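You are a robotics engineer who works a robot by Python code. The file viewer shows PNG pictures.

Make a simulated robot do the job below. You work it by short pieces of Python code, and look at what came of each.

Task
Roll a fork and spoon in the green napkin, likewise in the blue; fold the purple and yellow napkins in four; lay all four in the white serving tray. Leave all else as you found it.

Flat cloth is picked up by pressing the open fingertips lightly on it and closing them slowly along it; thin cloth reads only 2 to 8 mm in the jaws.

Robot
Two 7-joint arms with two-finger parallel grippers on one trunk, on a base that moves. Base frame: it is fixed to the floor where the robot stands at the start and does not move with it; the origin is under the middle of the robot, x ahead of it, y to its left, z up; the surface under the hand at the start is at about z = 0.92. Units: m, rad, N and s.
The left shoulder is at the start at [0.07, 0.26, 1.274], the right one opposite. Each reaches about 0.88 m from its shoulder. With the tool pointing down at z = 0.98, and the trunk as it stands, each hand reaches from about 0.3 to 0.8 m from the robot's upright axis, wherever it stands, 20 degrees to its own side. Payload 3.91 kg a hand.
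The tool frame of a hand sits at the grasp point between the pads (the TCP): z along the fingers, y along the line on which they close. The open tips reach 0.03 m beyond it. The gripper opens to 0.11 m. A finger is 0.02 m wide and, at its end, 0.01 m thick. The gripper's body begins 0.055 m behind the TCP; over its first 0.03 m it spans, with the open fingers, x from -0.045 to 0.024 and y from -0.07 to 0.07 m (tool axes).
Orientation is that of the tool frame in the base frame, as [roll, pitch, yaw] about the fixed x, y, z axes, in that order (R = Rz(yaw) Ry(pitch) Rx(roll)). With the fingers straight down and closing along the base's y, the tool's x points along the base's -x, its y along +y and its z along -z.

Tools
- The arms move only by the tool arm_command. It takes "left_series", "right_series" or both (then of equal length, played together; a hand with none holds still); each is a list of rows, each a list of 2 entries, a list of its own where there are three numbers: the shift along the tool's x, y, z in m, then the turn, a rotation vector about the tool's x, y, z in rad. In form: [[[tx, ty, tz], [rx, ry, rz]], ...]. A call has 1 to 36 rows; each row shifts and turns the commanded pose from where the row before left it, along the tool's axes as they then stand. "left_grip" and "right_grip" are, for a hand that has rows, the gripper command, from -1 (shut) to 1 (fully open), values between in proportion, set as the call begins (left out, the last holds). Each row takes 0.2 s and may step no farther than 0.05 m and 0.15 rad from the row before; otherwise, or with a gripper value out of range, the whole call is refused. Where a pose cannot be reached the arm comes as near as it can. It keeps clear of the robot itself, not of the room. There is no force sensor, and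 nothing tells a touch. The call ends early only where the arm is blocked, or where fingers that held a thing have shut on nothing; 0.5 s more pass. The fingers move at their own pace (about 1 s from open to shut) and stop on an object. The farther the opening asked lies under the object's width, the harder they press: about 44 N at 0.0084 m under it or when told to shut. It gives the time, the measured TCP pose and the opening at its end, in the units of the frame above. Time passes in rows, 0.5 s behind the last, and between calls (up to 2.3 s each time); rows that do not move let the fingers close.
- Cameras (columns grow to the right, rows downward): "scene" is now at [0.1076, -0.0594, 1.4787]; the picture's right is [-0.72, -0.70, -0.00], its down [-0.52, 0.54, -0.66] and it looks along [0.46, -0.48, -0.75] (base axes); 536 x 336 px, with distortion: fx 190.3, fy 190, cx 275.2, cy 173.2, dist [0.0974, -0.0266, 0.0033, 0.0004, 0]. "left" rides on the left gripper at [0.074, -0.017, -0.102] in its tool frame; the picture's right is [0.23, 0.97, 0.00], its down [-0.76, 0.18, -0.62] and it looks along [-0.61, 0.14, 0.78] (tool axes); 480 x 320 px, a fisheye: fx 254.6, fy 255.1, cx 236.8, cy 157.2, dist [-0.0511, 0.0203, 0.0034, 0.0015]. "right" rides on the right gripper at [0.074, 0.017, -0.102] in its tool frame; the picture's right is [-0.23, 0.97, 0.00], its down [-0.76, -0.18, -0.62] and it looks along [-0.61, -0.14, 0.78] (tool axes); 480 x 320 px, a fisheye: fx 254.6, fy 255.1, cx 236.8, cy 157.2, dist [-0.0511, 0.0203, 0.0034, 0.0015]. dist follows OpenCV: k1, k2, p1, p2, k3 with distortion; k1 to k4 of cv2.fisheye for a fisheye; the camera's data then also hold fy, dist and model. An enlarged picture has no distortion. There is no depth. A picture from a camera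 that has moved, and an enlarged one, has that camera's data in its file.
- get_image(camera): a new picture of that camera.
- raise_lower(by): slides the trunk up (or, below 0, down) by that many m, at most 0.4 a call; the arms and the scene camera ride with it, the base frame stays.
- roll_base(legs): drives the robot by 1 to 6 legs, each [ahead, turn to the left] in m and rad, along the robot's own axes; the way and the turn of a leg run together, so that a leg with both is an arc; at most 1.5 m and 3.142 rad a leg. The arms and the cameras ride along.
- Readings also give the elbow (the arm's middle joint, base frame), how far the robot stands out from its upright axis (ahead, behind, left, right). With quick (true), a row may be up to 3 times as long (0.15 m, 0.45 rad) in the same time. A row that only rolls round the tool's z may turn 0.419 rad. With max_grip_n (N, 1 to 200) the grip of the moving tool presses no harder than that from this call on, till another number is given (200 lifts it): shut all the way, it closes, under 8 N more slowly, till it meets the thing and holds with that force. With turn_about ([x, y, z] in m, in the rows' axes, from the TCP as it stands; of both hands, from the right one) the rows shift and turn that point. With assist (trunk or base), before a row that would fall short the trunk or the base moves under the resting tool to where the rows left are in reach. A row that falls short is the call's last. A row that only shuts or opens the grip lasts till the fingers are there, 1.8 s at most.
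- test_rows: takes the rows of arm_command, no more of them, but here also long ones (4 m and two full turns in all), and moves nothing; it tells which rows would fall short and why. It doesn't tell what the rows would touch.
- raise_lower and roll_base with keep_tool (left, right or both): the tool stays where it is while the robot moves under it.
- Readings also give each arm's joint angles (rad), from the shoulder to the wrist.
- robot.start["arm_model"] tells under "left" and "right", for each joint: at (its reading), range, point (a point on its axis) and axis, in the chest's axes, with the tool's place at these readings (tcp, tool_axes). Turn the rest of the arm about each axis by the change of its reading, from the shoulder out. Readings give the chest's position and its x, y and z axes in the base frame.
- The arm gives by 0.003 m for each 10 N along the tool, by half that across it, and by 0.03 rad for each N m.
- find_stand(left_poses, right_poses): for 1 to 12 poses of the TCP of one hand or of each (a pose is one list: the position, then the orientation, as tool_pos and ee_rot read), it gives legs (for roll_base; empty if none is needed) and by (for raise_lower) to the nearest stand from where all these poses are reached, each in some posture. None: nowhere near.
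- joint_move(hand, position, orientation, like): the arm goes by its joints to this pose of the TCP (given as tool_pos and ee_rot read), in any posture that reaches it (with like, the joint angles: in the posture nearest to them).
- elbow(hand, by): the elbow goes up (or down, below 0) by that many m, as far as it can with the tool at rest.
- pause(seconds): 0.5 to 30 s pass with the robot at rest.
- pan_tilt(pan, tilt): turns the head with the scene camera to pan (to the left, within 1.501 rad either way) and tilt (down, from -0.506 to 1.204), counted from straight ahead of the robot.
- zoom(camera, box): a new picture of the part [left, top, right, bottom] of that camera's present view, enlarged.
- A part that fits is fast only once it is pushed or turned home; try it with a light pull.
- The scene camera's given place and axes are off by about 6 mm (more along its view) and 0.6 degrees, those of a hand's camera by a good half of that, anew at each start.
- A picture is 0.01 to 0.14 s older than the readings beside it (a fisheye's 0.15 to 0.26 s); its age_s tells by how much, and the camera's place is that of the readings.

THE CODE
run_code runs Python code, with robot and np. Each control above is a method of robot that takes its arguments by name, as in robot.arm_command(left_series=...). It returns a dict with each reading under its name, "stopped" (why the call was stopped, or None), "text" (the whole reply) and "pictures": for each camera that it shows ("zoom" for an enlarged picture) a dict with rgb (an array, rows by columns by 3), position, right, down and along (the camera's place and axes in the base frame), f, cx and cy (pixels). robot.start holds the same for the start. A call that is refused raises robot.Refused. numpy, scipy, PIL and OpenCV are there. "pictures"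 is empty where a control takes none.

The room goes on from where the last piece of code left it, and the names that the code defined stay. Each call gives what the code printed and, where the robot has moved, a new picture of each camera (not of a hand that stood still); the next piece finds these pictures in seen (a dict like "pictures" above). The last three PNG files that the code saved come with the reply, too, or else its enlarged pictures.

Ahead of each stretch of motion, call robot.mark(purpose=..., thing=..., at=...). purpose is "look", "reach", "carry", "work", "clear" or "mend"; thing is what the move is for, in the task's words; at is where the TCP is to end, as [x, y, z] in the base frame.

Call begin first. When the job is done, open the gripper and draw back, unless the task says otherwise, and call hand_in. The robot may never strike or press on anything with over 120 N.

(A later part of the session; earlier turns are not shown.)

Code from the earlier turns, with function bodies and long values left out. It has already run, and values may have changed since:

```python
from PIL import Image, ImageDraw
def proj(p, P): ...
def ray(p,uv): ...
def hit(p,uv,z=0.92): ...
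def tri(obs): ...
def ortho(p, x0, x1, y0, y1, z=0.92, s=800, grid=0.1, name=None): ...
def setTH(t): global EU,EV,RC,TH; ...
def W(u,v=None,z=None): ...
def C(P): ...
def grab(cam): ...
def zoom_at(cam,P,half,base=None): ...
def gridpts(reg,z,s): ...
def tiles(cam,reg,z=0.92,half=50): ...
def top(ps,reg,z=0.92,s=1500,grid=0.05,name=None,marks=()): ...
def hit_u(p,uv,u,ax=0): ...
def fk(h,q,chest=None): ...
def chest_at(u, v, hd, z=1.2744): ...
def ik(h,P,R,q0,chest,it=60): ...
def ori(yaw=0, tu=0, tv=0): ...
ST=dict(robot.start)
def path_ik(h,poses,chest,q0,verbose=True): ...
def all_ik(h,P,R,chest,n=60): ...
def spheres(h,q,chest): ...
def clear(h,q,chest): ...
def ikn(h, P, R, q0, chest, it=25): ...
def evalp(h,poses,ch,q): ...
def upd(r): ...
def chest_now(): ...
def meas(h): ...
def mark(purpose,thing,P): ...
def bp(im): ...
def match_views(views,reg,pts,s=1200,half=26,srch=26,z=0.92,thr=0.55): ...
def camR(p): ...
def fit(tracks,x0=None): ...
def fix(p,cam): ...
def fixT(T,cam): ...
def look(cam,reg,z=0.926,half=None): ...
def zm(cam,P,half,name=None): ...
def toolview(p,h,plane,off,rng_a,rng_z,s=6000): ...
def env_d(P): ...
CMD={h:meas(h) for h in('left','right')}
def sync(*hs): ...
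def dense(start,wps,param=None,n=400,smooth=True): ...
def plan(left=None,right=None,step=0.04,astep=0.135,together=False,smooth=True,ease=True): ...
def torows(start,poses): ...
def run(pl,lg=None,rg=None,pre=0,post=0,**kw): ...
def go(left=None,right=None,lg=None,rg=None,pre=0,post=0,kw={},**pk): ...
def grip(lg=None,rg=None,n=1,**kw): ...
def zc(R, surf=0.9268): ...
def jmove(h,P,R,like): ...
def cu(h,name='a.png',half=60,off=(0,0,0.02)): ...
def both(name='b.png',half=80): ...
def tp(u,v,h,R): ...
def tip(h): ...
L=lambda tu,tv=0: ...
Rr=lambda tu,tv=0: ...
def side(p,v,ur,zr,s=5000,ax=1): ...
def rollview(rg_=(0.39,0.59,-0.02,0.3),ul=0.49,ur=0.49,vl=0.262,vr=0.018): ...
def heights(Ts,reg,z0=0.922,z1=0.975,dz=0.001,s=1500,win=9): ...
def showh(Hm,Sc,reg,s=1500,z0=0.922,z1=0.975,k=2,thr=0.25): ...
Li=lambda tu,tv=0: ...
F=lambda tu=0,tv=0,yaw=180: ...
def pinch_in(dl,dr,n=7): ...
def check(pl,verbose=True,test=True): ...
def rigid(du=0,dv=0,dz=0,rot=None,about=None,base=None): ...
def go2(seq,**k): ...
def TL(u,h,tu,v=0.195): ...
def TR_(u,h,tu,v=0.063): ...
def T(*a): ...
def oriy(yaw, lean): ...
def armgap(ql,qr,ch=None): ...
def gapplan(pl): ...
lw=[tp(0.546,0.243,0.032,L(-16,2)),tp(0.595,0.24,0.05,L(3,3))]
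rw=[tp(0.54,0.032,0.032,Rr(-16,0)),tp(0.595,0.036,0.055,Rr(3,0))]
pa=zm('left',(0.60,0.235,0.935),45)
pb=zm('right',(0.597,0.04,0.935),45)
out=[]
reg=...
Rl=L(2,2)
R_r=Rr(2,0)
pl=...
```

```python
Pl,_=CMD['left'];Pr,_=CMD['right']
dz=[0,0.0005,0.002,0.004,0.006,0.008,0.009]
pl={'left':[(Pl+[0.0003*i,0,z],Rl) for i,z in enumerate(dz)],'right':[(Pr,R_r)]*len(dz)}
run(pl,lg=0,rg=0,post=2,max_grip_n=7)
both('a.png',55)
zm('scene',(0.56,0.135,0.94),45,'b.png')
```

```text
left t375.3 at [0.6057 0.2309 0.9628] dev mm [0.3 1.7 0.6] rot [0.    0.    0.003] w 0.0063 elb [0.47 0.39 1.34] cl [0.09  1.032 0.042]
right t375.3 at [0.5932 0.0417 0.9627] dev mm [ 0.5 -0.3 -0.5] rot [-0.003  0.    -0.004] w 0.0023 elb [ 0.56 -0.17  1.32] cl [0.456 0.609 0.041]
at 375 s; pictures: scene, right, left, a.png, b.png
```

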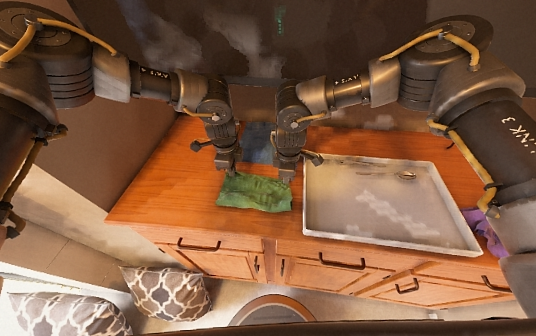

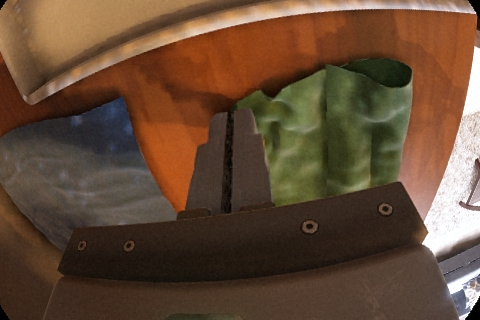

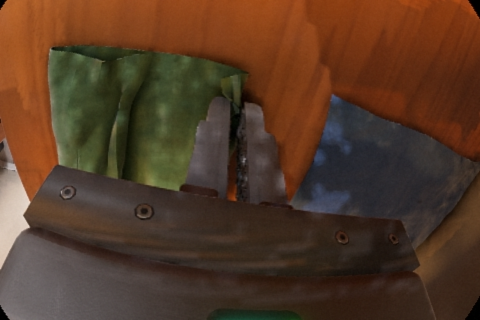

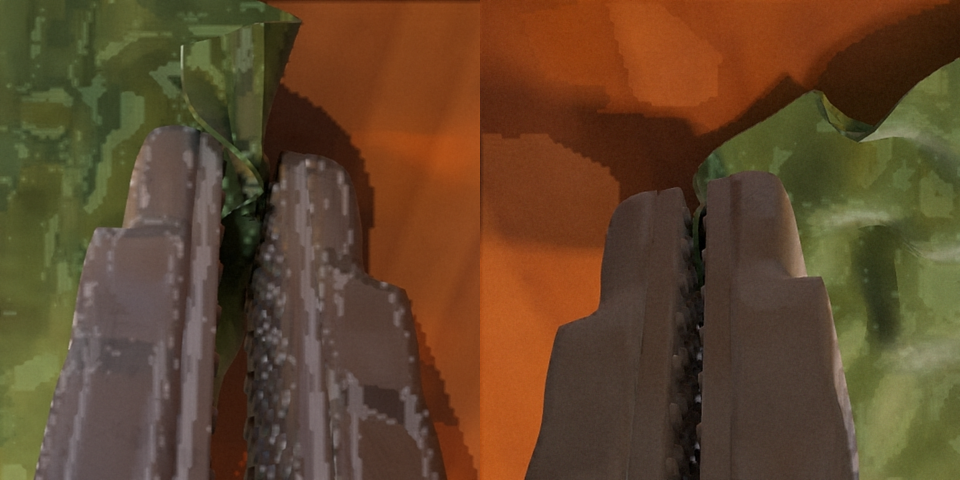

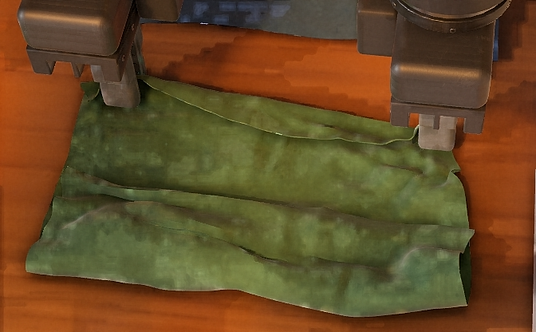

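```python
lw=[tp(0.598,0.234,0.04,L(4,2)),tp(0.565,0.237,0.075,L(8,2)),tp(0.53,0.238,0.086,L(12,2))]
rw=[tp(0.59,0.038,0.044,Rr(4,0)),tp(0.563,0.034,0.082,Rr(8,0)),tp(0.53,0.034,0.095,Rr(12,0))]
pl=plan(left=lw,right=rw,together=True,step=0.016);check(pl)
mark('work','green napkin',(0.445,0.238,0.97))
run(pl,pre=1,max_grip_n=20)
both('a.png',110)
zm('scene',(0.52,0.135,0.96),48,'b.png')
```

```text
left 9 rows; err 0.000 margin 0.38 clear L/R/TV/back [0.048 1.032 0.044 0.245] [8 0 1 0] q [ 1.99  0.3  -2.1   2.12 -1.08 -0.06  1.6 ] elb [0.43 0.43 1.41]
right 9 rows; err 0.000 margin 0.34 clear L/R/TV/back [0.458 0.607 0.042 0.257] [0 3 0 0] q [ 2.03  0.04 -2.04  2.09 -1.08  0.02  2.14] elb [ 0.53 -0.16  1.43]
left t377.8 at [0.5255 0.238  1.0378] dev mm [0.5 0.9 1.1] rot [-0.002 -0.002  0.001] w 0.0063 elb [0.43 0.43 1.41] cl [0.045 1.044 0.13 ]
right t377.8 at [0.5259 0.0343 1.045 ] dev mm [ 0.9  0.3 -0.7] rot [0.005 0.002 0.   ] w 0.0021 elb [ 0.54 -0.17  1.41] cl [0.465 0.613 0.064]
at 378 s; pictures: scene, right, left, a.png, b.png
```

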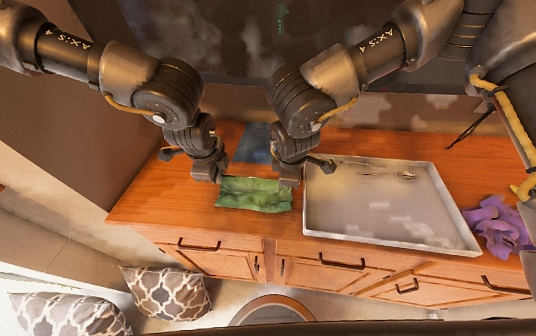

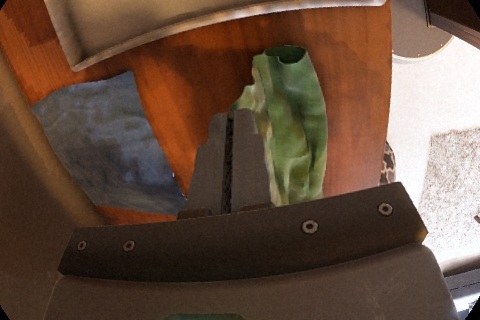

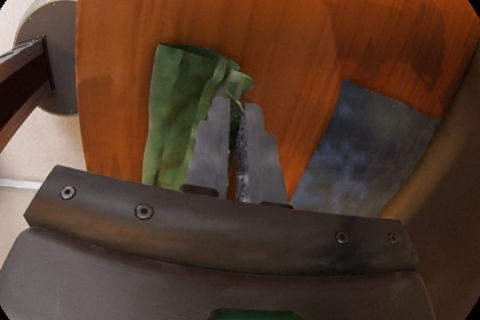

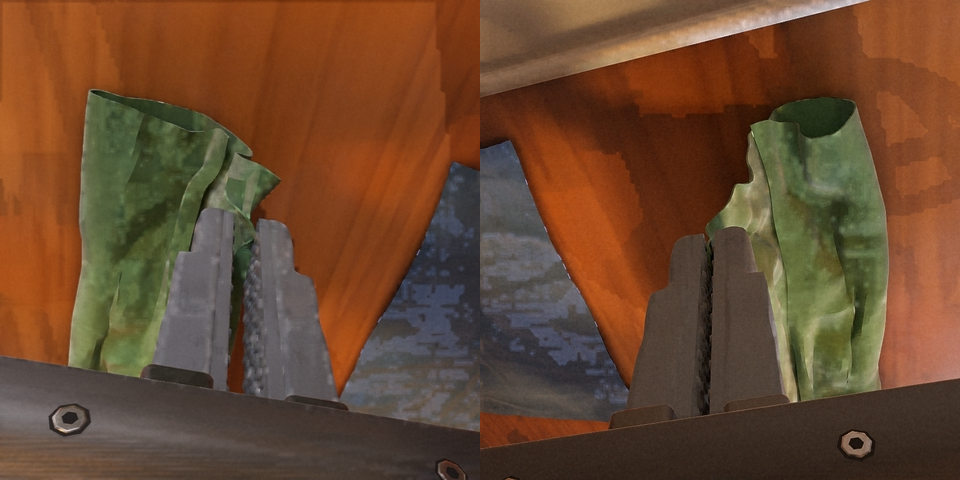

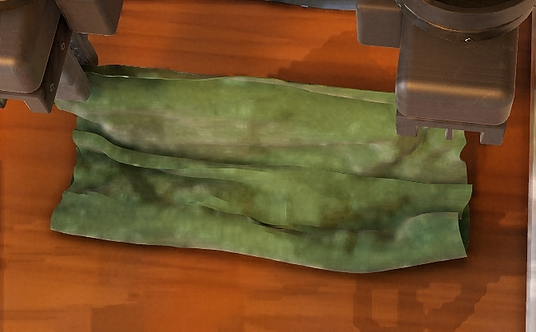

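```python
lw=[tp(0.485,0.238,0.075,L(16,2)),tp(0.452,0.238,0.04,L(18,2)),tp(0.443,0.238,0.018,L(18,2))]
rw=[tp(0.48,0.034,0.083,Rr(16,0)),tp(0.443,0.034,0.044,Rr(18,0)),tp(0.433,0.034,0.018,Rr(18,0))]
pl=plan(left=lw,right=rw,together=True,step=0.016);check(pl)
run(pl)
both('a.png',110)
zm('scene',(0.49,0.135,0.94),45,'b.png')
```

```text
left 10 rows; err 0.000 margin 0.06 clear L/R/TV/back [0.047 1.027 0.137 0.344] [0 9 9 0] q [ 1.86  0.16 -2.25  2.45 -1.1  -0.53  2.01] elb [0.46 0.38 1.36]
right 10 rows; err 0.000 margin 0.12 clear L/R/TV/back [0.451 0.618 0.07  0.312] [9 0 0 0] q [ 1.9  -0.28 -2.12  2.32 -1.16 -0.32  2.67] elb [ 0.5  -0.04  1.37]
left t380.3 at [0.4352 0.2385 0.9697] dev mm [-0.4  1.3  1.7] rot [-0.003  0.004 -0.   ] w 0.0063 elb [0.46 0.39 1.36] cl [0.082 1.03  0.139]
right t380.3 at [0.426  0.0349 0.968 ] dev mm [ 0.4  0.9 -0. ] rot [-0.002  0.004 -0.002] w 0.0021 elb [ 0.52 -0.05  1.36] cl [0.449 0.629 0.085]
at 380 s; pictures: scene, right, left, a.png, b.png
```

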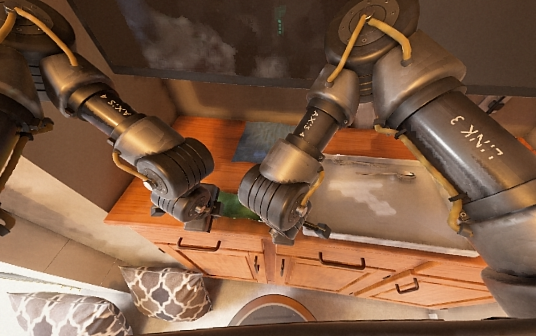

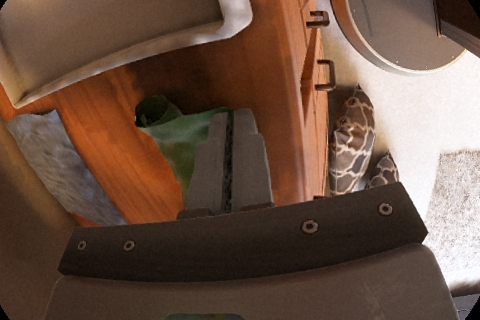

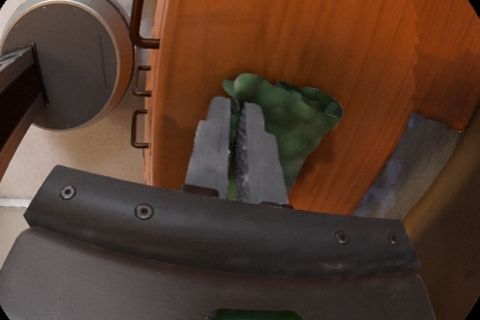

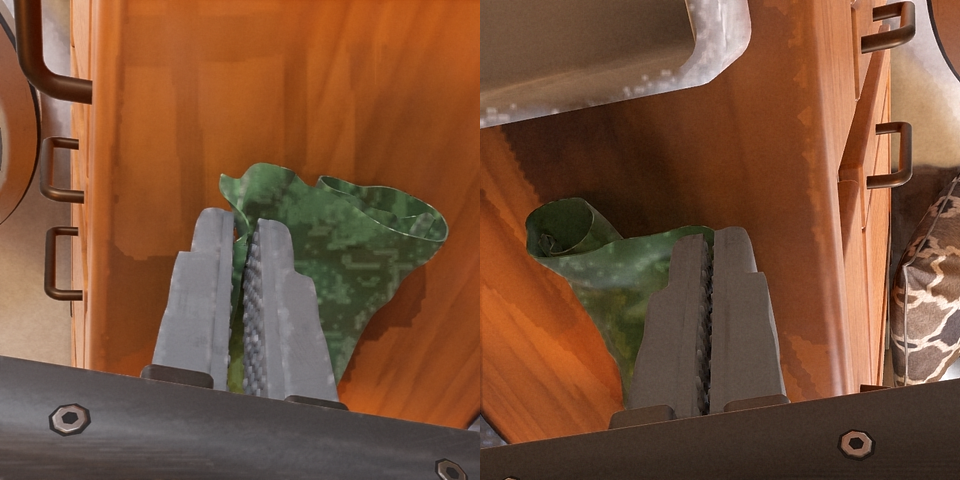

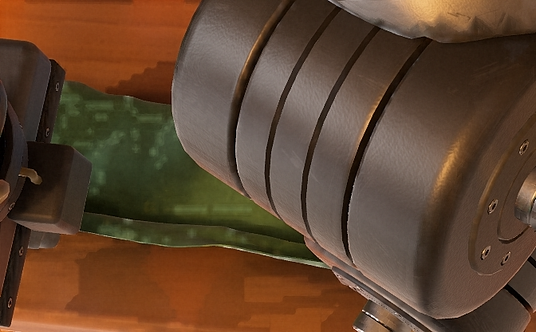

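```python
reg=(0.40,0.56,-0.01,0.28)
a=top(look('scene',reg,half=30),reg,z=0.935,s=3300,grid=0.02)
b=top(look('left',(0.41,0.55,0.17,0.27),half=70)+look('right',(0.41,0.55,0.0,0.09),half=70),reg,z=0.935,s=3300,grid=0.02)
Image.fromarray(np.vstack([a,b])).save('a.png')
Image.fromarray(np.hstack([zm('left',(0.49,0.255,0.935),40)['rgb'],zm('right',(0.49,0.02,0.935),40)['rgb']])).save('b.png')
```

```text
at 380 s; pictures: a.png, b.png
```

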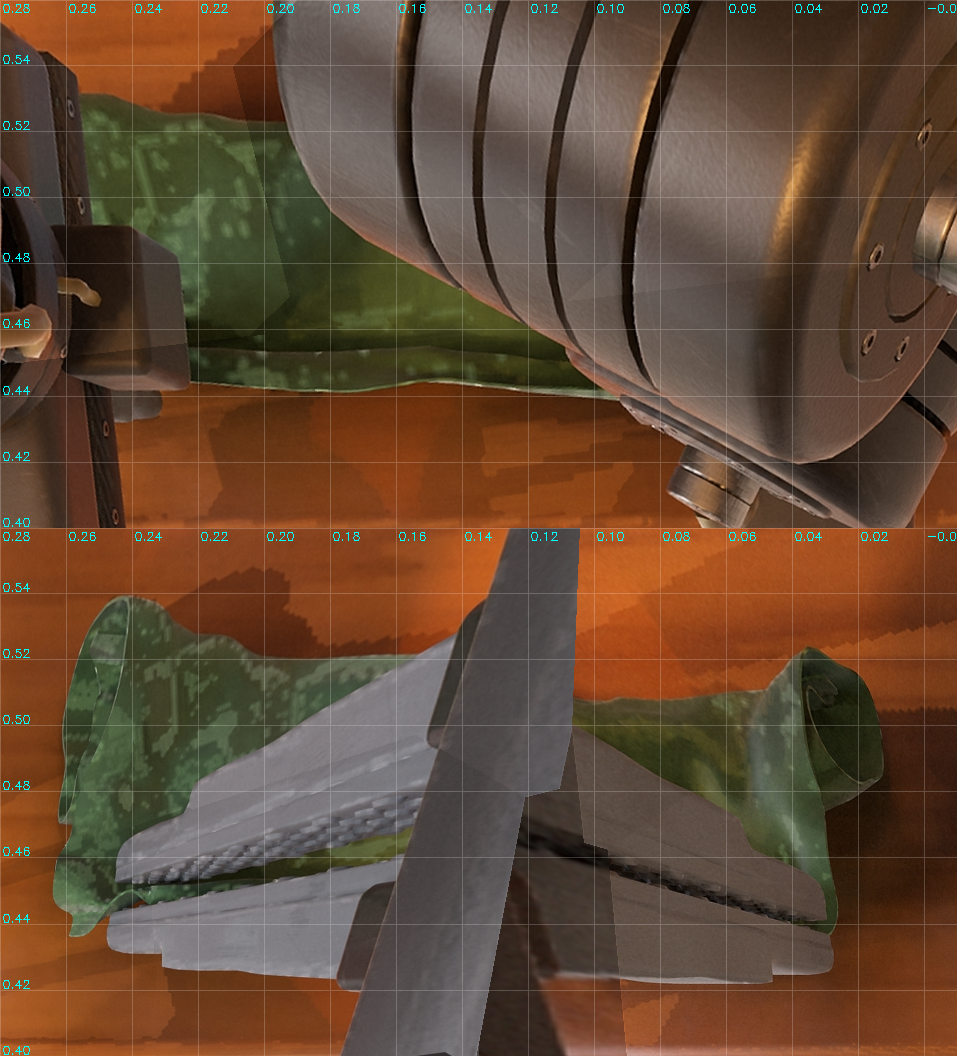

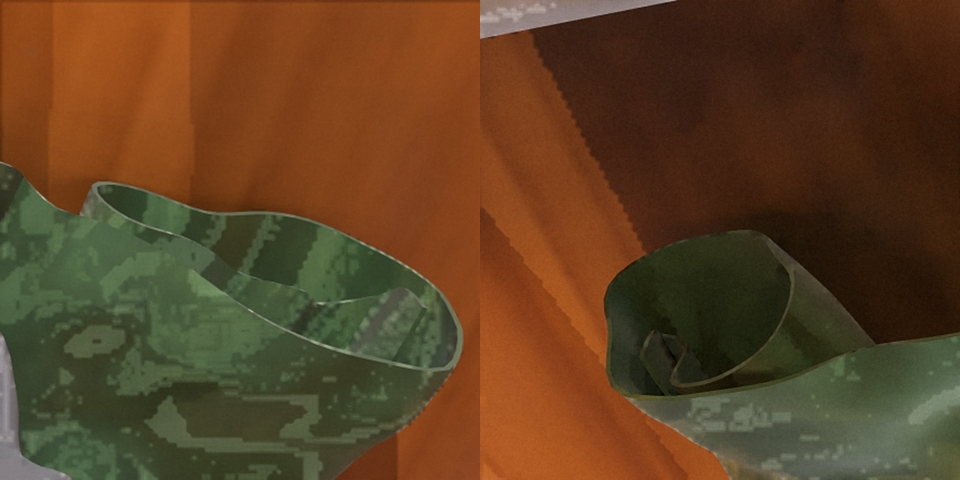

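```python
lw=[tp(0.443,0.2325,0.008,L(14,2))];rw=[tp(0.436,0.0265,0.007,Rr(14,0))]
pl=plan(left=lw,right=rw,together=True,step=0.007);check(pl)
run(pl)
grip(0.018,0.016,n=3)
lw=[tp(0.440,0.235,0.04,L(10,2)),tp(0.492,0.256,0.06,L(0,3))];rw=[tp(0.432,0.025,0.04,Rr(10,0)),tp(0.488,0.018,0.06,Rr(0,0))]
pl=plan(left=lw,right=rw,together=True,step=0.022);check(pl)
mark('reach','green napkin roll',lw[-1][0])
run({h:p[:2] for h,p in pl.items()})
run({h:p[2:] for h,p in pl.items()},lg=0.075,rg=0.06)
reg=(0.40,0.56,-0.01,0.28)
a=top(look('scene',reg,half=30),reg,z=0.935,s=3300,grid=0.02)
b=top(look('left',(0.41,0.55,0.17,0.27),half=70)+look('right',(0.41,0.55,0.0,0.09),half=70),reg,z=0.935,s=3300,grid=0.02)
Image.fromarray(np.vstack([a,b])).save('a.png')
Image.fromarray(np.hstack([zm('left',(0.485,0.25,0.935),60)['rgb'],zm('right',(0.48,0.025,0.935),60)['rgb']])).save('b.png')
```

```text
left 3 rows; err 0.000 margin 0.08 clear L/R/TV/back [0.083 1.026 0.138 0.38 ] [2 2 0 0] q [ 1.83  0.19 -2.2   2.38 -1.1  -0.44  1.93] elb [0.46 0.39 1.35]
right 3 rows; err 0.000 margin 0.16 clear L/R/TV/back [0.452 0.629 0.076 0.318] [0 2 2 2] q [ 1.84 -0.19 -2.12  2.29 -1.14 -0.3   2.55] elb [ 0.52 -0.07  1.36]
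left t381.4 at [0.4364 0.2323 0.9602] dev mm [-0.8  0.7  1.7] rot [-0.005 -0.    -0.002] w 0.0063 elb [0.46 0.4  1.35] cl [0.075 1.029 0.139]
right t381.4 at [0.4301 0.0279 0.958 ] dev mm [-0.1  1.4  0.5] rot [-0.    -0.    -0.006] w 0.0021 elb [ 0.53 -0.08  1.34] cl [0.456 0.628 0.07 ]
left t387.0 at [0.437  0.2335 0.9593] dev mm [-0.2  1.8  0.8] rot [ 0.002  0.002 -0.002] w 0.0183 elb [0.46 0.4  1.35] cl [0.076 1.028 0.138]
right t387.0 at [0.4304 0.0262 0.9569] dev mm [ 0.2 -0.3 -0.6] rot [-0.002 -0.    -0.006] w 0.0161 elb [ 0.53 -0.08  1.34] cl [0.457 0.628 0.069]
left 6 rows; err 0.000 margin 0.12 clear L/R/TV/back [0.04  1.028 0.131 0.354] [5 0 5 5] q [ 1.96  0.32 -2.14  2.09 -1.07  0.11  1.54] elb [0.43 0.44 1.4 ]
right 6 rows; err 0.000 margin 0.19 clear L/R/TV/back [0.46  0.607 0.058 0.3  ] [0 5 5 5] q [ 1.94  0.1  -2.05  2.1  -1.02  0.11  2.1 ] elb [ 0.54 -0.18  1.4 ]
left t387.9 at [0.4356 0.235  0.9889] dev mm [-0.2  1.4  1.1] rot [ 0.005 -0.001 -0.003] w 0.0183 elb [0.45 0.41 1.38] cl [0.066 1.033 0.149]
right t387.9 at [0.4277 0.0248 0.9872] dev mm [-0.1 -0.5 -0.5] rot [-0.007 -0.001 -0.006] w 0.0161 elb [ 0.53 -0.1   1.37] cl [0.464 0.628 0.068]
left t389.4 at [0.4916 0.2571 1.0123] dev mm [-0.4  2.4  1.1] rot [-0.003  0.004 -0.002] w 0.0748 elb [0.43 0.44 1.39] cl [0.034 1.059 0.131]
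right t389.4 at [0.488  0.0173 1.0111] dev mm [-0.  -0.7 -0.1] rot [-0.003 -0.    -0.004] w 0.0597 elb [ 0.55 -0.19  1.38] cl [0.481 0.602 0.05 ]
at 389 s; pictures: scene, right, left, a.png, b.png
```

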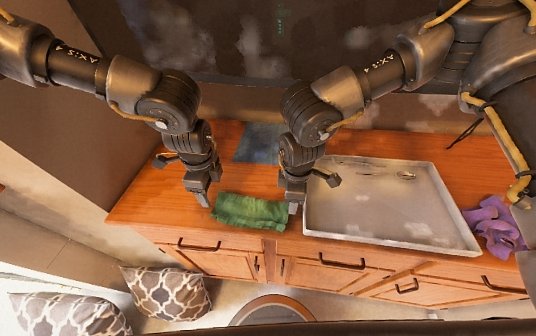

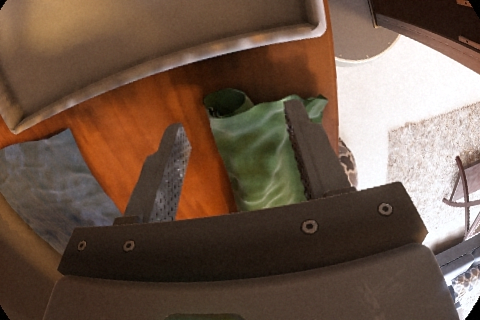

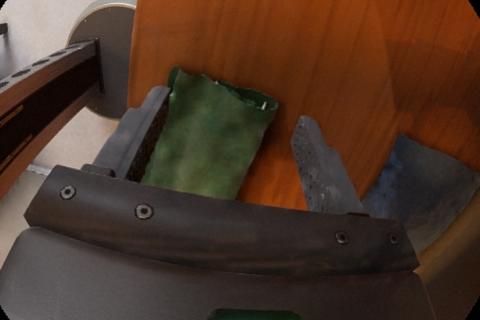

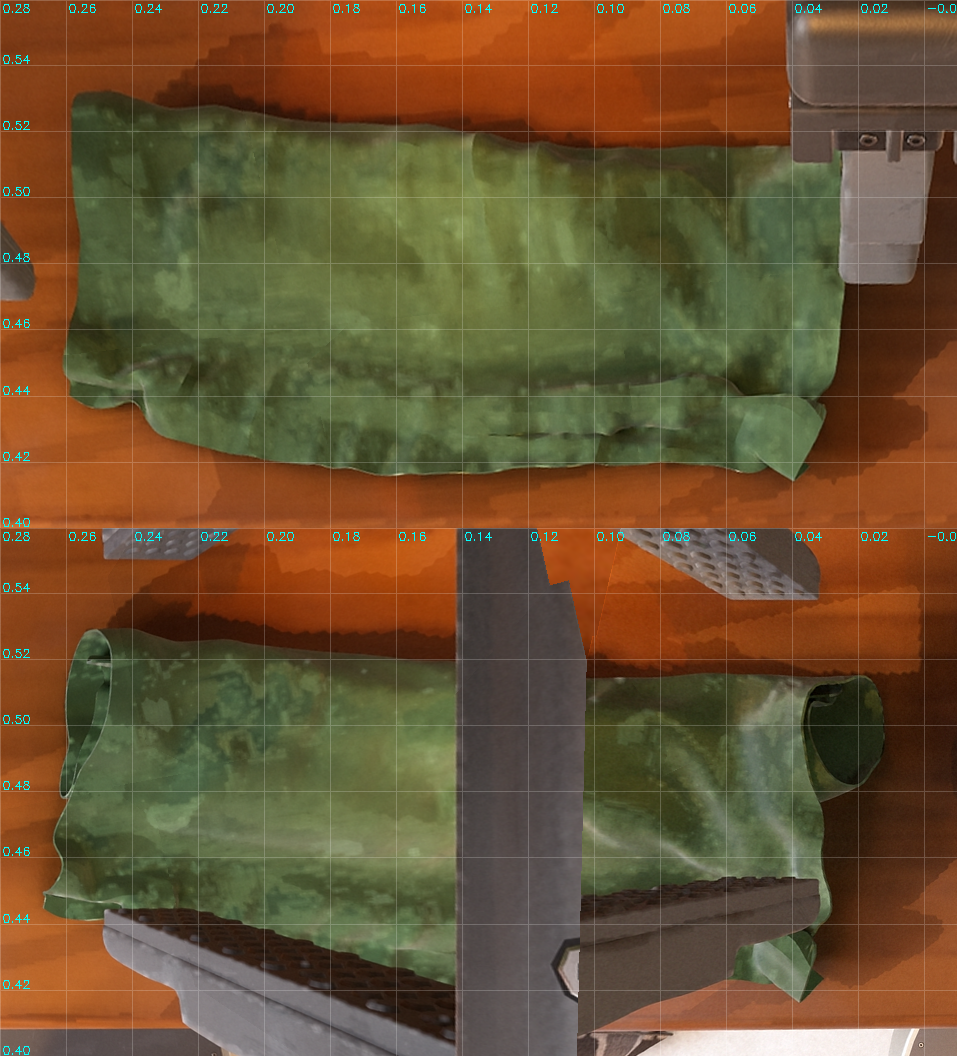

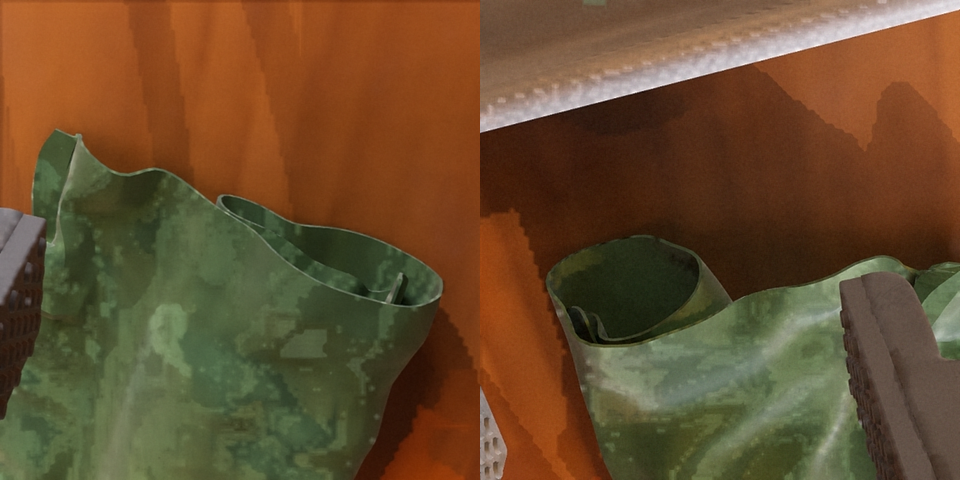

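```python
ch=chest_now()
ql=evalp('left',[tp(0.56,0.29,0.065,L(20,10)),tp(0.65,0.335,0.06,L(42,18)),tp(0.575,0.335,0.012,L(42,18)),tp(0.575,0.335,0.003,L(5,18))],ch,np.array(ST['left_joint angles']))
qr=evalp('right',[tp(0.56,0.06,0.065,Rr(20,0)),tp(0.65,0.108,0.06,Rr(42,5)),tp(0.575,0.108,0.012,Rr(42,5)),tp(0.575,0.108,0.003,Rr(5,5))],ch,np.array(ST['right_joint angles']))
print('gap',armgap(ql,qr))
qr2=evalp('right',[tp(0.575,0.2,0.003,Rr(5,12)),tp(0.575,0.297,0.003,Rr(5,22)),tp(0.49,0.297,0.003,Rr(5,22))],ch,qr)
qr2=evalp('right',[tp(0.575,0.297,0.003,Rr(5,22))],ch,qr2)
for P,R in [tp(0.45,0.40,0.10,L(0,22)),tp(0.40,0.42,0.12,L(5,20)),tp(0.36,0.45,0.12,L(0,20)),tp(0.50,0.44,0.14,L(10,35))]:
    q=evalp('left',[(P,R)],ch,ql);print('  gap',round(armgap(q,qr2),3))
Rl=L(0,2);R_r=Rr(0,0)
pl=plan(left=[tp(0.503,0.2495,0.03,Rl),tp(0.503,0.2495,0.0,Rl)],right=[tp(0.496,0.022,0.03,R_r),tp(0.496,0.022,0.0005,R_r)],step=0.016);check(pl)
mark('reach','green napkin roll',pl['left'][-1][0])
run(pl,lg=0.068,rg=0.054)
both('a.png',90)
```

```text
l [0.55183347 0.28591673 1.01439538] e0.000 m0.33 q [ 1.95  0.29 -2.19  2.1  -1.13 -0.27  1.57] elb [0.44 0.43 1.4 ] cl [0.047 1.055 0.134]
l [0.63421363 0.32823441 1.00396357] e0.000 m0.26 q [ 1.81  0.31 -2.22  1.95 -1.2  -0.75  1.5 ] elb [0.45 0.44 1.34] cl [0.038 1.071 0.114]
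l [0.55921363 0.32823441 0.95596357] e0.000 m0.14 q [ 1.75  0.18 -2.41  2.15 -1.33 -0.91  1.96] elb [0.47 0.39 1.32] cl [0.082 1.048 0.132]
l [0.57294252 0.32759306 0.95293552] e0.000 m0.27 q [ 1.8   0.23 -2.25  1.74 -1.2  -0.04  1.3 ] elb [0.46 0.41 1.34] cl [0.065 1.061 0.072]
r [0.55179152 0.06       1.01475262] e0.000 m0.33 q [ 1.96 -0.07 -2.1   1.98 -1.11 -0.14  2.15] elb [ 0.53 -0.12  1.4 ] cl [0.436 0.628 0.073]
r [0.63396201 0.10609072 1.00495211] e0.000 m0.24 q [ 1.82 -0.16 -2.13  1.77 -1.22 -0.55  2.11] elb [ 0.53 -0.08  1.35] cl [0.396 0.628 0.07 ]
r [0.55896201 0.10609072 0.95695211] e0.000 m0.07 q [ 1.76 -0.33 -2.22  1.89 -1.34 -0.62  2.47] elb [ 0.51 -0.03  1.32] cl [0.382 0.628 0.093]
r [0.57291092 0.10591092 0.95401746] e0.000 m0.38 q [ 1.72 -0.02 -2.03  1.62 -1.04  0.02  1.8 ] elb [ 0.55 -0.13  1.32] cl [0.41  0.624 0.049]
gap 0.0542908189796612
r [0.57292353 0.19501647 0.95358488] e0.000 m0.25 q [ 1.64 -0.15 -1.94  1.4  -1.01  0.02  1.73] elb [ 0.54 -0.08  1.29] cl [0.331 0.628 0.062]
r [0.57295931 0.28802096 0.95236331] e0.000 m0.13 q [ 1.52 -0.28 -1.82  1.12 -0.96 -0.03  1.57] elb [ 0.52 -0.04  1.25] cl [0.25  0.628 0.074]
r [0.48795931 0.28802096 0.95236331] e0.000 m0.12 q [ 1.52 -0.28 -1.79  1.41 -1.01 -0.2   1.81] elb [ 0.51 -0.03  1.25] cl [0.25  0.628 0.086]
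r [0.57295931 0.28802096 0.95236331] e0.000 m0.13 q [ 1.51 -0.27 -1.8   1.12 -0.97 -0.04  1.56] elb [ 0.52 -0.04  1.25] cl [0.25  0.628 0.073]
l [0.45       0.39100944 1.04945241] e0.000 m0.22 q [ 2.13  0.4  -2.33  2.27 -1.25  0.07  1.52] elb [0.4  0.47 1.44] cl [0.014 1.106 0.172]
  gap 0.056
l [0.3979505  0.41180202 1.06966314] e0.015 m0.01 q [ 2.23  0.52 -2.35  2.5  -1.24 -0.04  1.64] elb [0.36 0.5  1.47] cl [0.004 1.136 0.214]
  gap 0.105
l [0.36       0.44179152 1.06975262] e0.039 m0.01 q [ 2.26  0.64 -2.39  2.5  -1.28  0.01  1.57] elb [0.33 0.54 1.46] cl [0.015 1.143 0.229]
  gap 0.141
l [0.49608736 0.42630575 1.08651731] e0.000 m0.13 q [ 2.19  0.29 -2.43  2.22 -1.33 -0.05  1.54] elb [0.4  0.43 1.47] cl [0.051 1.089 0.136]
  gap 0.049
left 5 rows; err 0.000 margin 0.38 clear L/R/TV/back [0.04  1.053 0.122 0.343] [0 1 4 2] q [ 1.79  0.3  -2.15  1.98 -1.05 -0.    1.47] elb [0.45 0.43 1.34]
right 5 rows; err 0.000 margin 0.38 clear L/R/TV/back [0.477 0.604 0.044 0.286] [2 0 4 4] q [ 1.78  0.09 -2.09  2.01 -1.04 -0.01  2.02] elb [ 0.56 -0.17  1.34]
left t390.8 at [0.5031 0.2504 0.9518] dev mm [0.1 1.7 0.6] rot [ 0.005  0.002 -0.002] w 0.0677 elb [0.45 0.43 1.34] cl [0.044 1.055 0.122]
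right t390.8 at [0.4964 0.0212 0.9509] dev mm [ 0.4 -0.8 -0.8] rot [-0.002  0.002 -0.004] w 0.0557 elb [ 0.56 -0.18  1.33] cl [0.477 0.608 0.041]
at 391 s; pictures: scene, right, left, a.png
```

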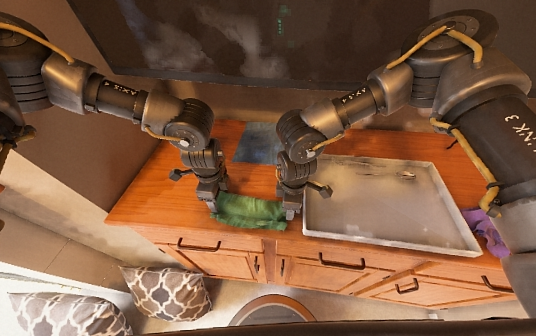

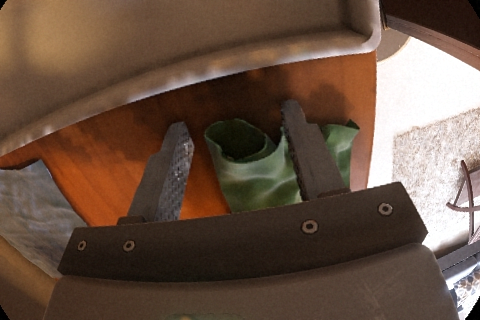

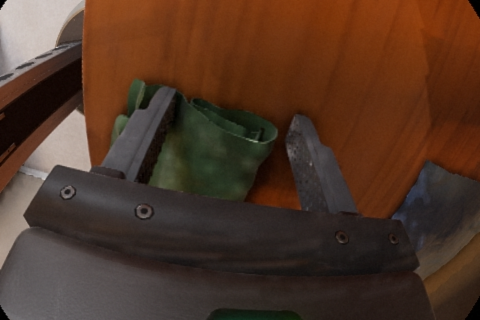

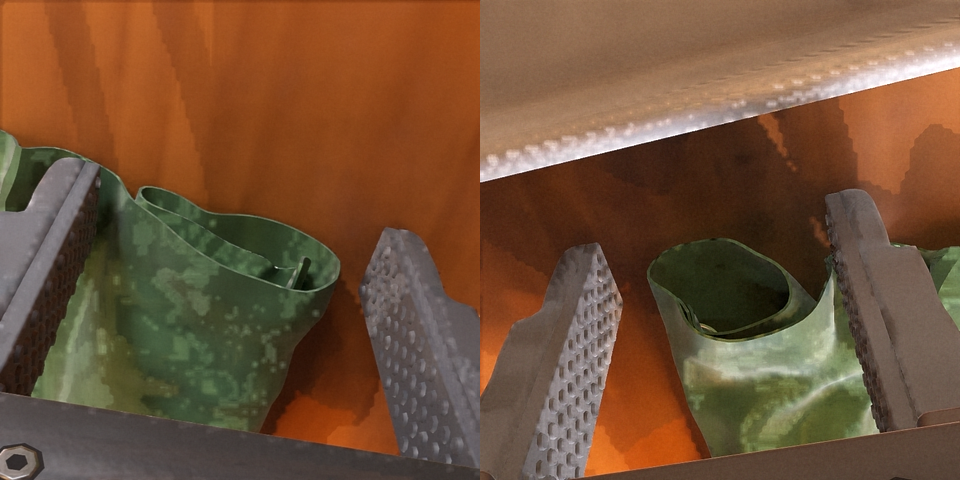

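```python
grip(0,0,n=8,max_grip_n=7)
grip(0,0,n=2,max_grip_n=28)
both('a.png',90)
zm('scene',(0.49,0.135,0.94),45,'b.png')
```

```text
left t396.8 at [0.5031 0.2507 0.9524] dev mm [0.1 2.  1.2] rot [ 0.003  0.006 -0.002] w 0.0044 elb [0.45 0.43 1.34] cl [0.045 1.055 0.121]
right t396.8 at [0.4965 0.0216 0.9515] dev mm [ 0.5 -0.4 -0.2] rot [ 0.     0.004 -0.002] w 0.0019 elb [ 0.56 -0.18  1.33] cl [0.477 0.608 0.041]
left t397.6 at [0.5032 0.2507 0.9525] dev mm [0.2 2.1 1.3] rot [ 0.003  0.006 -0.002] w 0.0039 elb [0.45 0.43 1.34] cl [0.045 1.055 0.121]
right t397.6 at [0.4966 0.0217 0.9516] dev mm [ 0.6 -0.3 -0.1] rot [ 0.     0.004 -0.002] w 0.0018 elb [ 0.56 -0.18  1.33] cl [0.477 0.608 0.041]
at 398 s; pictures: scene, right, left, a.png, b.png
```

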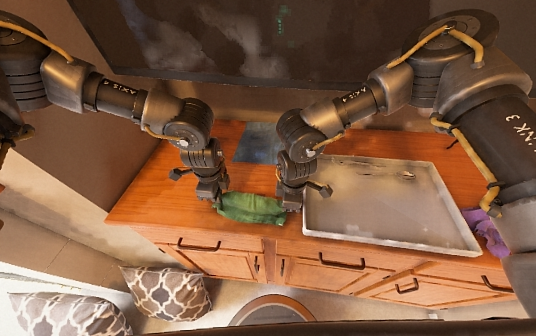

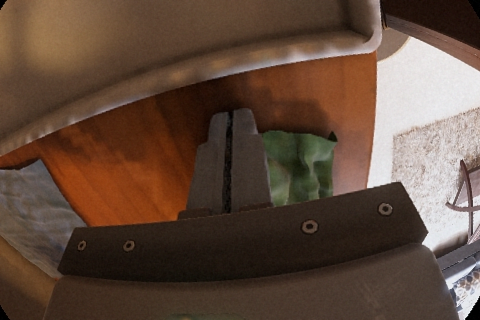

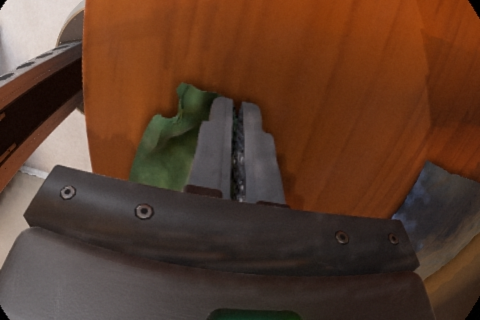

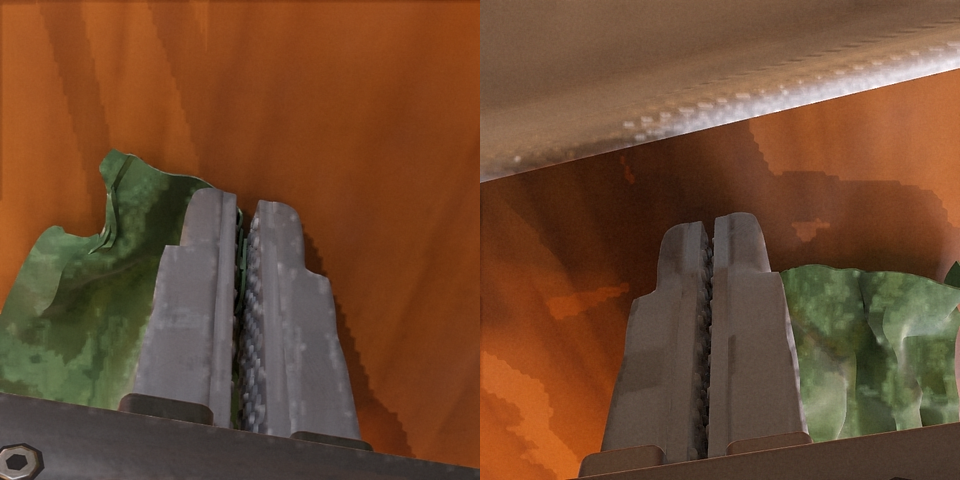

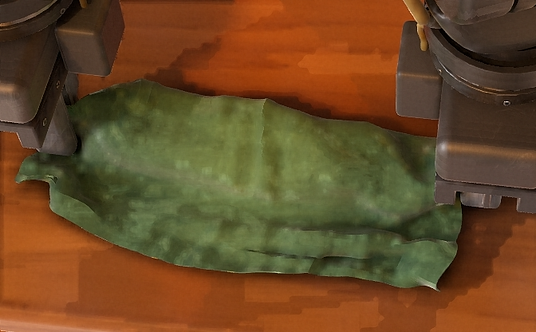

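```python
lw=[tp(0.505,0.2495,0.025,L(4,2))];rw=[tp(0.498,0.023,0.025,Rr(4,0))]
pl=plan(left=lw,right=rw,together=True,step=0.008);check(pl)
mark('work','green napkin roll',(0.575,0.335,0.953))
run(pl)
both('a.png',90)
zm('scene',(0.49,0.135,0.95),45,'b.png')
```

```text
left 5 rows; err 0.000 margin 0.39 clear L/R/TV/back [0.039 1.054 0.124 0.344] [4 0 0 0] q [ 1.85  0.32 -2.13  2.06 -1.07 -0.05  1.52] elb [0.45 0.44 1.36]
right 5 rows; err 0.000 margin 0.39 clear L/R/TV/back [0.476 0.609 0.043 0.285] [4 0 0 0] q [ 1.84  0.07 -2.07  2.07 -1.06 -0.04  2.1 ] elb [ 0.55 -0.16  1.36]
left t398.9 at [0.5031 0.2508 0.9773] dev mm [-0.3  2.1  1.2] rot [ 0.003  0.001 -0.001] w 0.0039 elb [0.44 0.44 1.36] cl [0.038 1.056 0.137]
right t398.9 at [0.4961 0.0226 0.9758] dev mm [-0.2 -0.4 -0.3] rot [ 0.     0.003 -0.002] w 0.0018 elb [ 0.55 -0.17  1.35] cl [0.476 0.61  0.046]
at 399 s; pictures: scene, right, left, a.png, b.png
```

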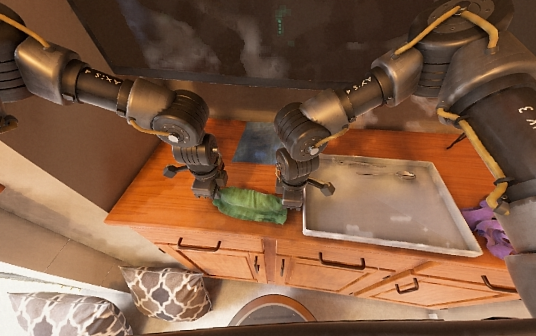

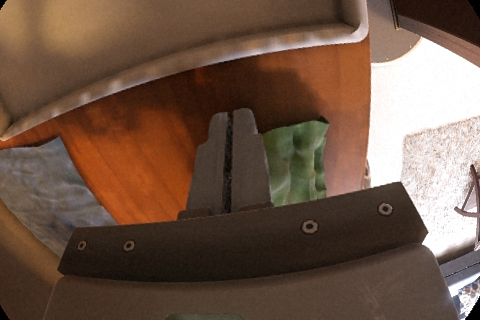

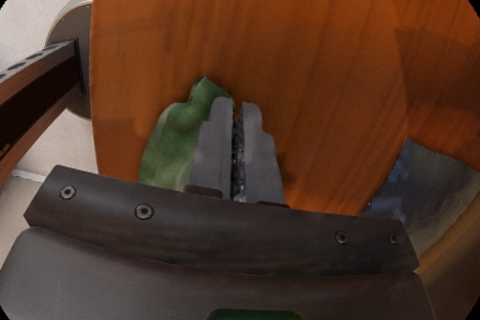

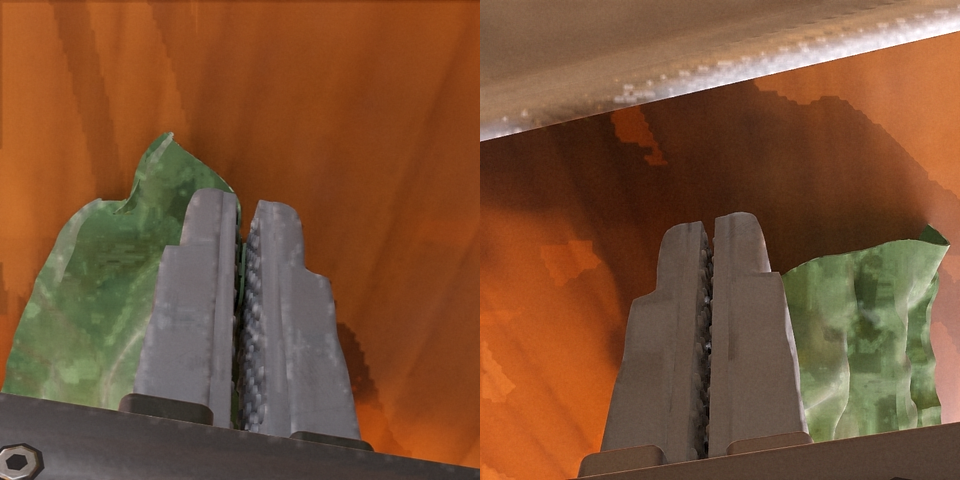

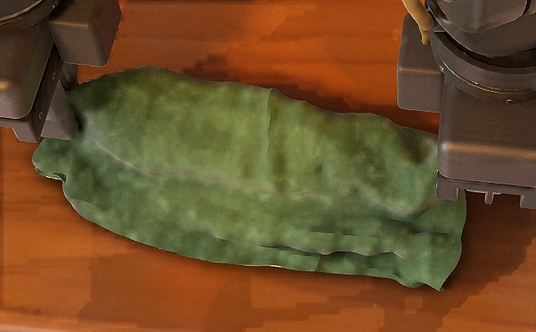

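```python
lw=[tp(0.54,0.275,0.068,L(18,7)),tp(0.645,0.335,0.078,L(42,16))]
rw=[tp(0.537,0.0485,0.068,Rr(18,0)),tp(0.645,0.109,0.078,Rr(42,4))]
pl=plan(left=lw,right=rw,together=True,step=0.018);check(pl);gapplan(pl)
run(pl)
both('a.png',110)
zm('scene',(0.63,0.22,0.99),45,'b.png')
```

```text
left 11 rows; err 0.000 margin 0.31 clear L/R/TV/back [0.03  1.054 0.103 0.274] [10  2 10 10] q [ 1.87  0.34 -2.23  2.   -1.16 -0.72  1.5 ] elb [0.44 0.45 1.37]
right 11 rows; err 0.000 margin 0.21 clear L/R/TV/back [0.392 0.614 0.05  0.276] [10  0  0 10] q [ 1.9  -0.19 -2.16  1.79 -1.2  -0.48  2.16] elb [ 0.52 -0.07  1.38]
arm gap min 0.047 at row 10, end 0.047
left t401.6 at [0.6286 0.3308 1.0236] dev mm [-0.5  1.9  1.4] rot [ 0.004  0.    -0.001] w 0.0039 elb [0.44 0.45 1.37] cl [0.028 1.081 0.101]
right t401.6 at [0.6299 0.1068 1.0218] dev mm [ 0.9 -0.7 -1.2] rot [-0.006  0.001 -0.005] w 0.0018 elb [ 0.52 -0.07  1.38] cl [0.39  0.628 0.081]
at 402 s; pictures: scene, right, left, a.png, b.png
```

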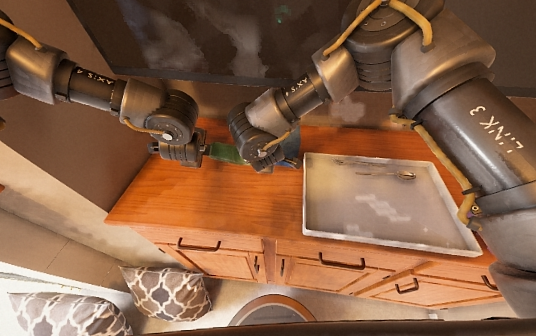

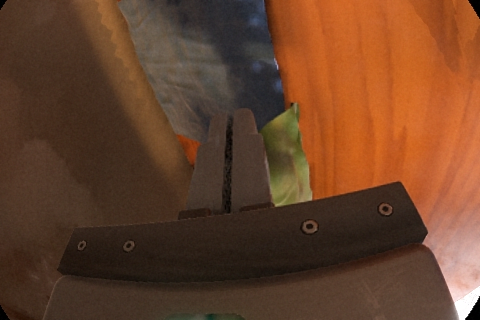

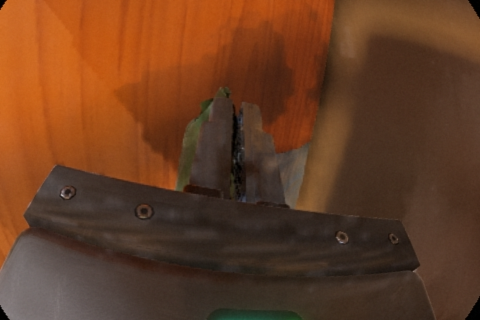

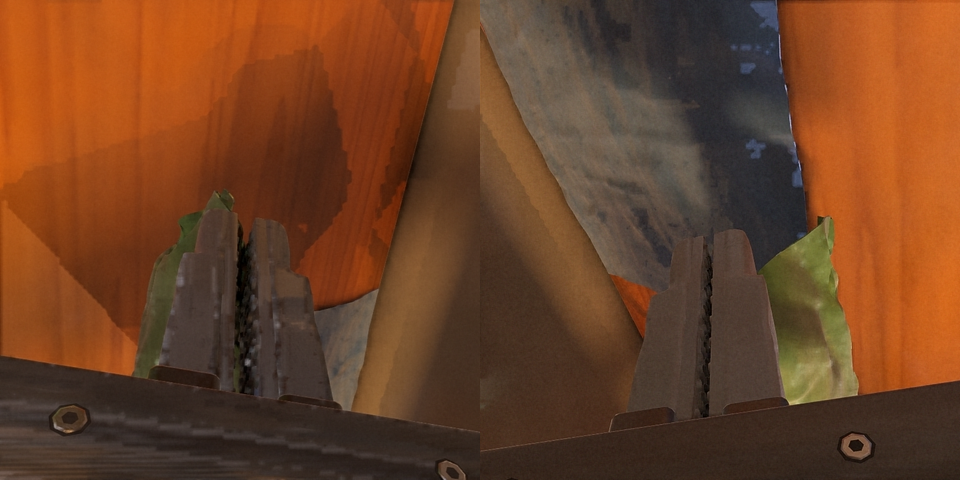

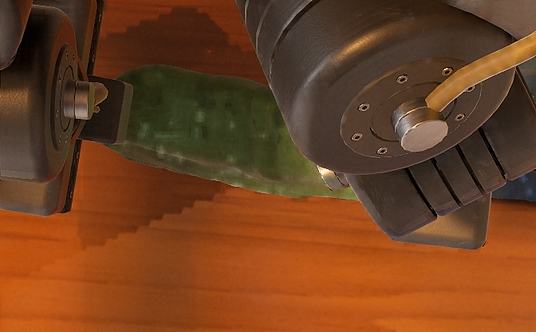

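```python
lw=[tp(0.648,0.335,0.048,L(42,16)),tp(0.615,0.335,0.026,L(42,16)),tp(0.582,0.335,0.012,L(38,16)),tp(0.565,0.335,0.005,L(8,16))]
rw=[tp(0.648,0.109,0.048,Rr(42,4)),tp(0.615,0.109,0.026,Rr(42,4)),tp(0.582,0.109,0.011,Rr(38,4)),tp(0.565,0.109,0.004,Rr(8,4))]
pl=plan(left=lw,right=rw,together=True,step=0.012,astep=0.11);check(pl);gapplan(pl)
run(pl)
both('a.png',110)
zm('scene',(0.57,0.22,0.94),45,'b.png')
```

```text
left 15 rows; err 0.000 margin 0.21 clear L/R/TV/back [0.024 1.07  0.091 0.271] [ 3  8 14  2] q [ 1.81  0.29 -2.22  1.84 -1.19 -0.13  1.35] elb [0.45 0.43 1.34]
right 15 rows; err 0.000 margin 0.13 clear L/R/TV/back [0.383 0.627 0.052 0.273] [ 8 14 14  2] q [ 1.73 -0.05 -2.03  1.68 -1.07 -0.04  1.88] elb [ 0.55 -0.12  1.32]
arm gap min 0.030 at row 8, end 0.058
left t405.2 at [0.5612 0.3296 0.9569] dev mm [-0.5  1.2  1.9] rot [-0.002  0.002  0.003] w 0.0039 elb [0.45 0.44 1.33] cl [0.036 1.074 0.089]
right t405.2 at [0.5622 0.1069 0.9547] dev mm [ 0.5 -0.5 -0.2] rot [-0.002  0.003 -0.003] w 0.0018 elb [ 0.55 -0.12  1.32] cl [0.405 0.627 0.052]
at 406 s; pictures: scene, right, left, a.png, b.png
```

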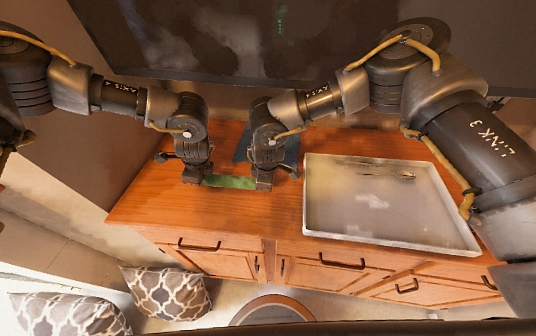

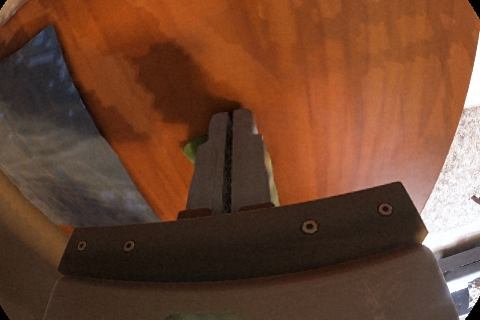

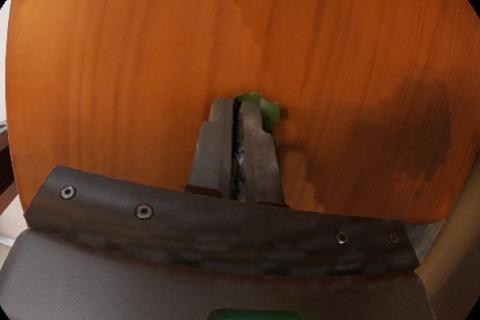

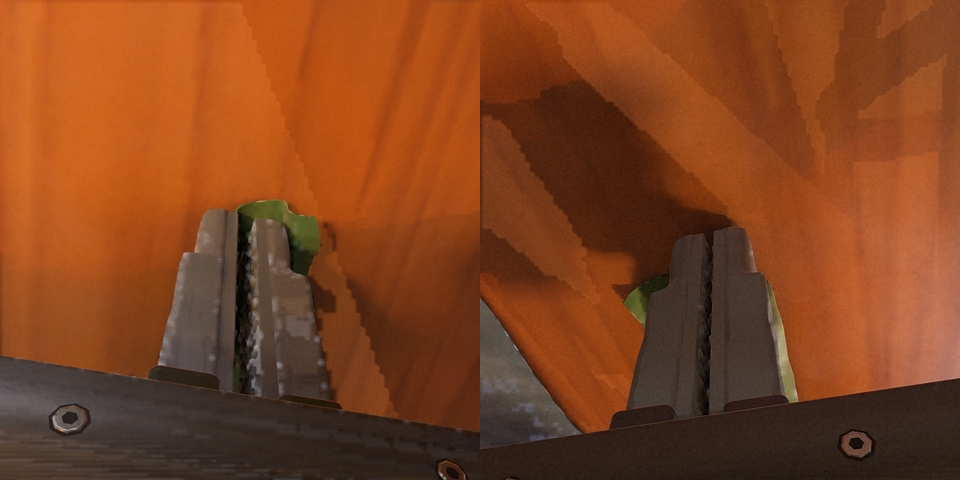

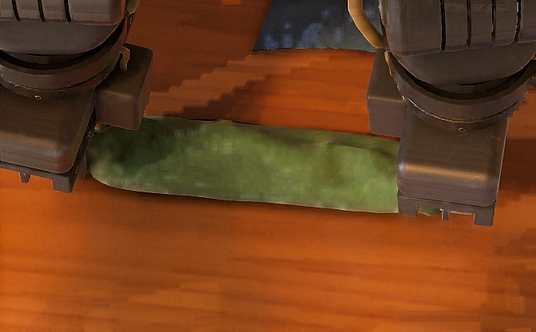

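```python
mark('clear','green napkin roll',(0.48,0.42,1.08))
grip(0.03,None,n=3)
lw=[tp(0.56,0.342,0.05,L(8,18)),tp(0.485,0.425,0.135,L(8,32))]
pl=plan(left=lw,step=0.03);check(pl);gapplan(pl)
run(pl)
rw=[tp(0.565,0.20,0.004,Rr(6,12))]
pl=plan(right=rw,step=0.016);check(pl);gapplan(pl)
mark('carry','green napkin roll',(0.565,0.297,0.953))
run(pl)
reg=(0.48,0.66,0.16,0.56)
top(look('scene',reg,half=30),reg,z=0.935,s=2500,grid=0.02,name='a.png')
zm('left',(0.565,0.40,0.935),90,'b.png')
```

```text
left t406.7 at [0.5616 0.3298 0.9565] dev mm [-0.1  1.4  1.5] rot [-0.001 -0.     0.003] w 0.0299 elb [0.45 0.44 1.33] cl [0.036 1.074 0.089]
left 8 rows; err 0.000 margin 0.16 clear L/R/TV/back [0.042 1.062 0.092 0.295] [0 3 0 0] q [ 2.2   0.3  -2.4   2.26 -1.31 -0.01  1.56] elb [0.4  0.43 1.47]
arm gap min 0.055 at row 0, end 0.106
left t408.8 at [0.4818 0.4138 1.0838] dev mm [-0.   1.5  1.5] rot [-0.004  0.002 -0.002] w 0.0299 elb [0.4  0.44 1.47] cl [0.043 1.089 0.147]
right 7 rows; err 0.000 margin 0.24 clear L/R/TV/back [0.331 0.628 0.054 0.291] [6 0 0 6] q [ 1.67 -0.16 -1.96  1.45 -0.99 -0.    1.79] elb [ 0.54 -0.08  1.3 ]
arm gap min 0.076 at row 6, end 0.076
right t410.8 at [0.5633 0.1946 0.9527] dev mm [ 0.7 -0.5 -1.8] rot [-0.005 -0.002 -0.006] w 0.0018 elb [ 0.53 -0.07  1.31] cl [0.33  0.628 0.066]
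at 411 s; pictures: scene, right, left, a.png, b.png
```

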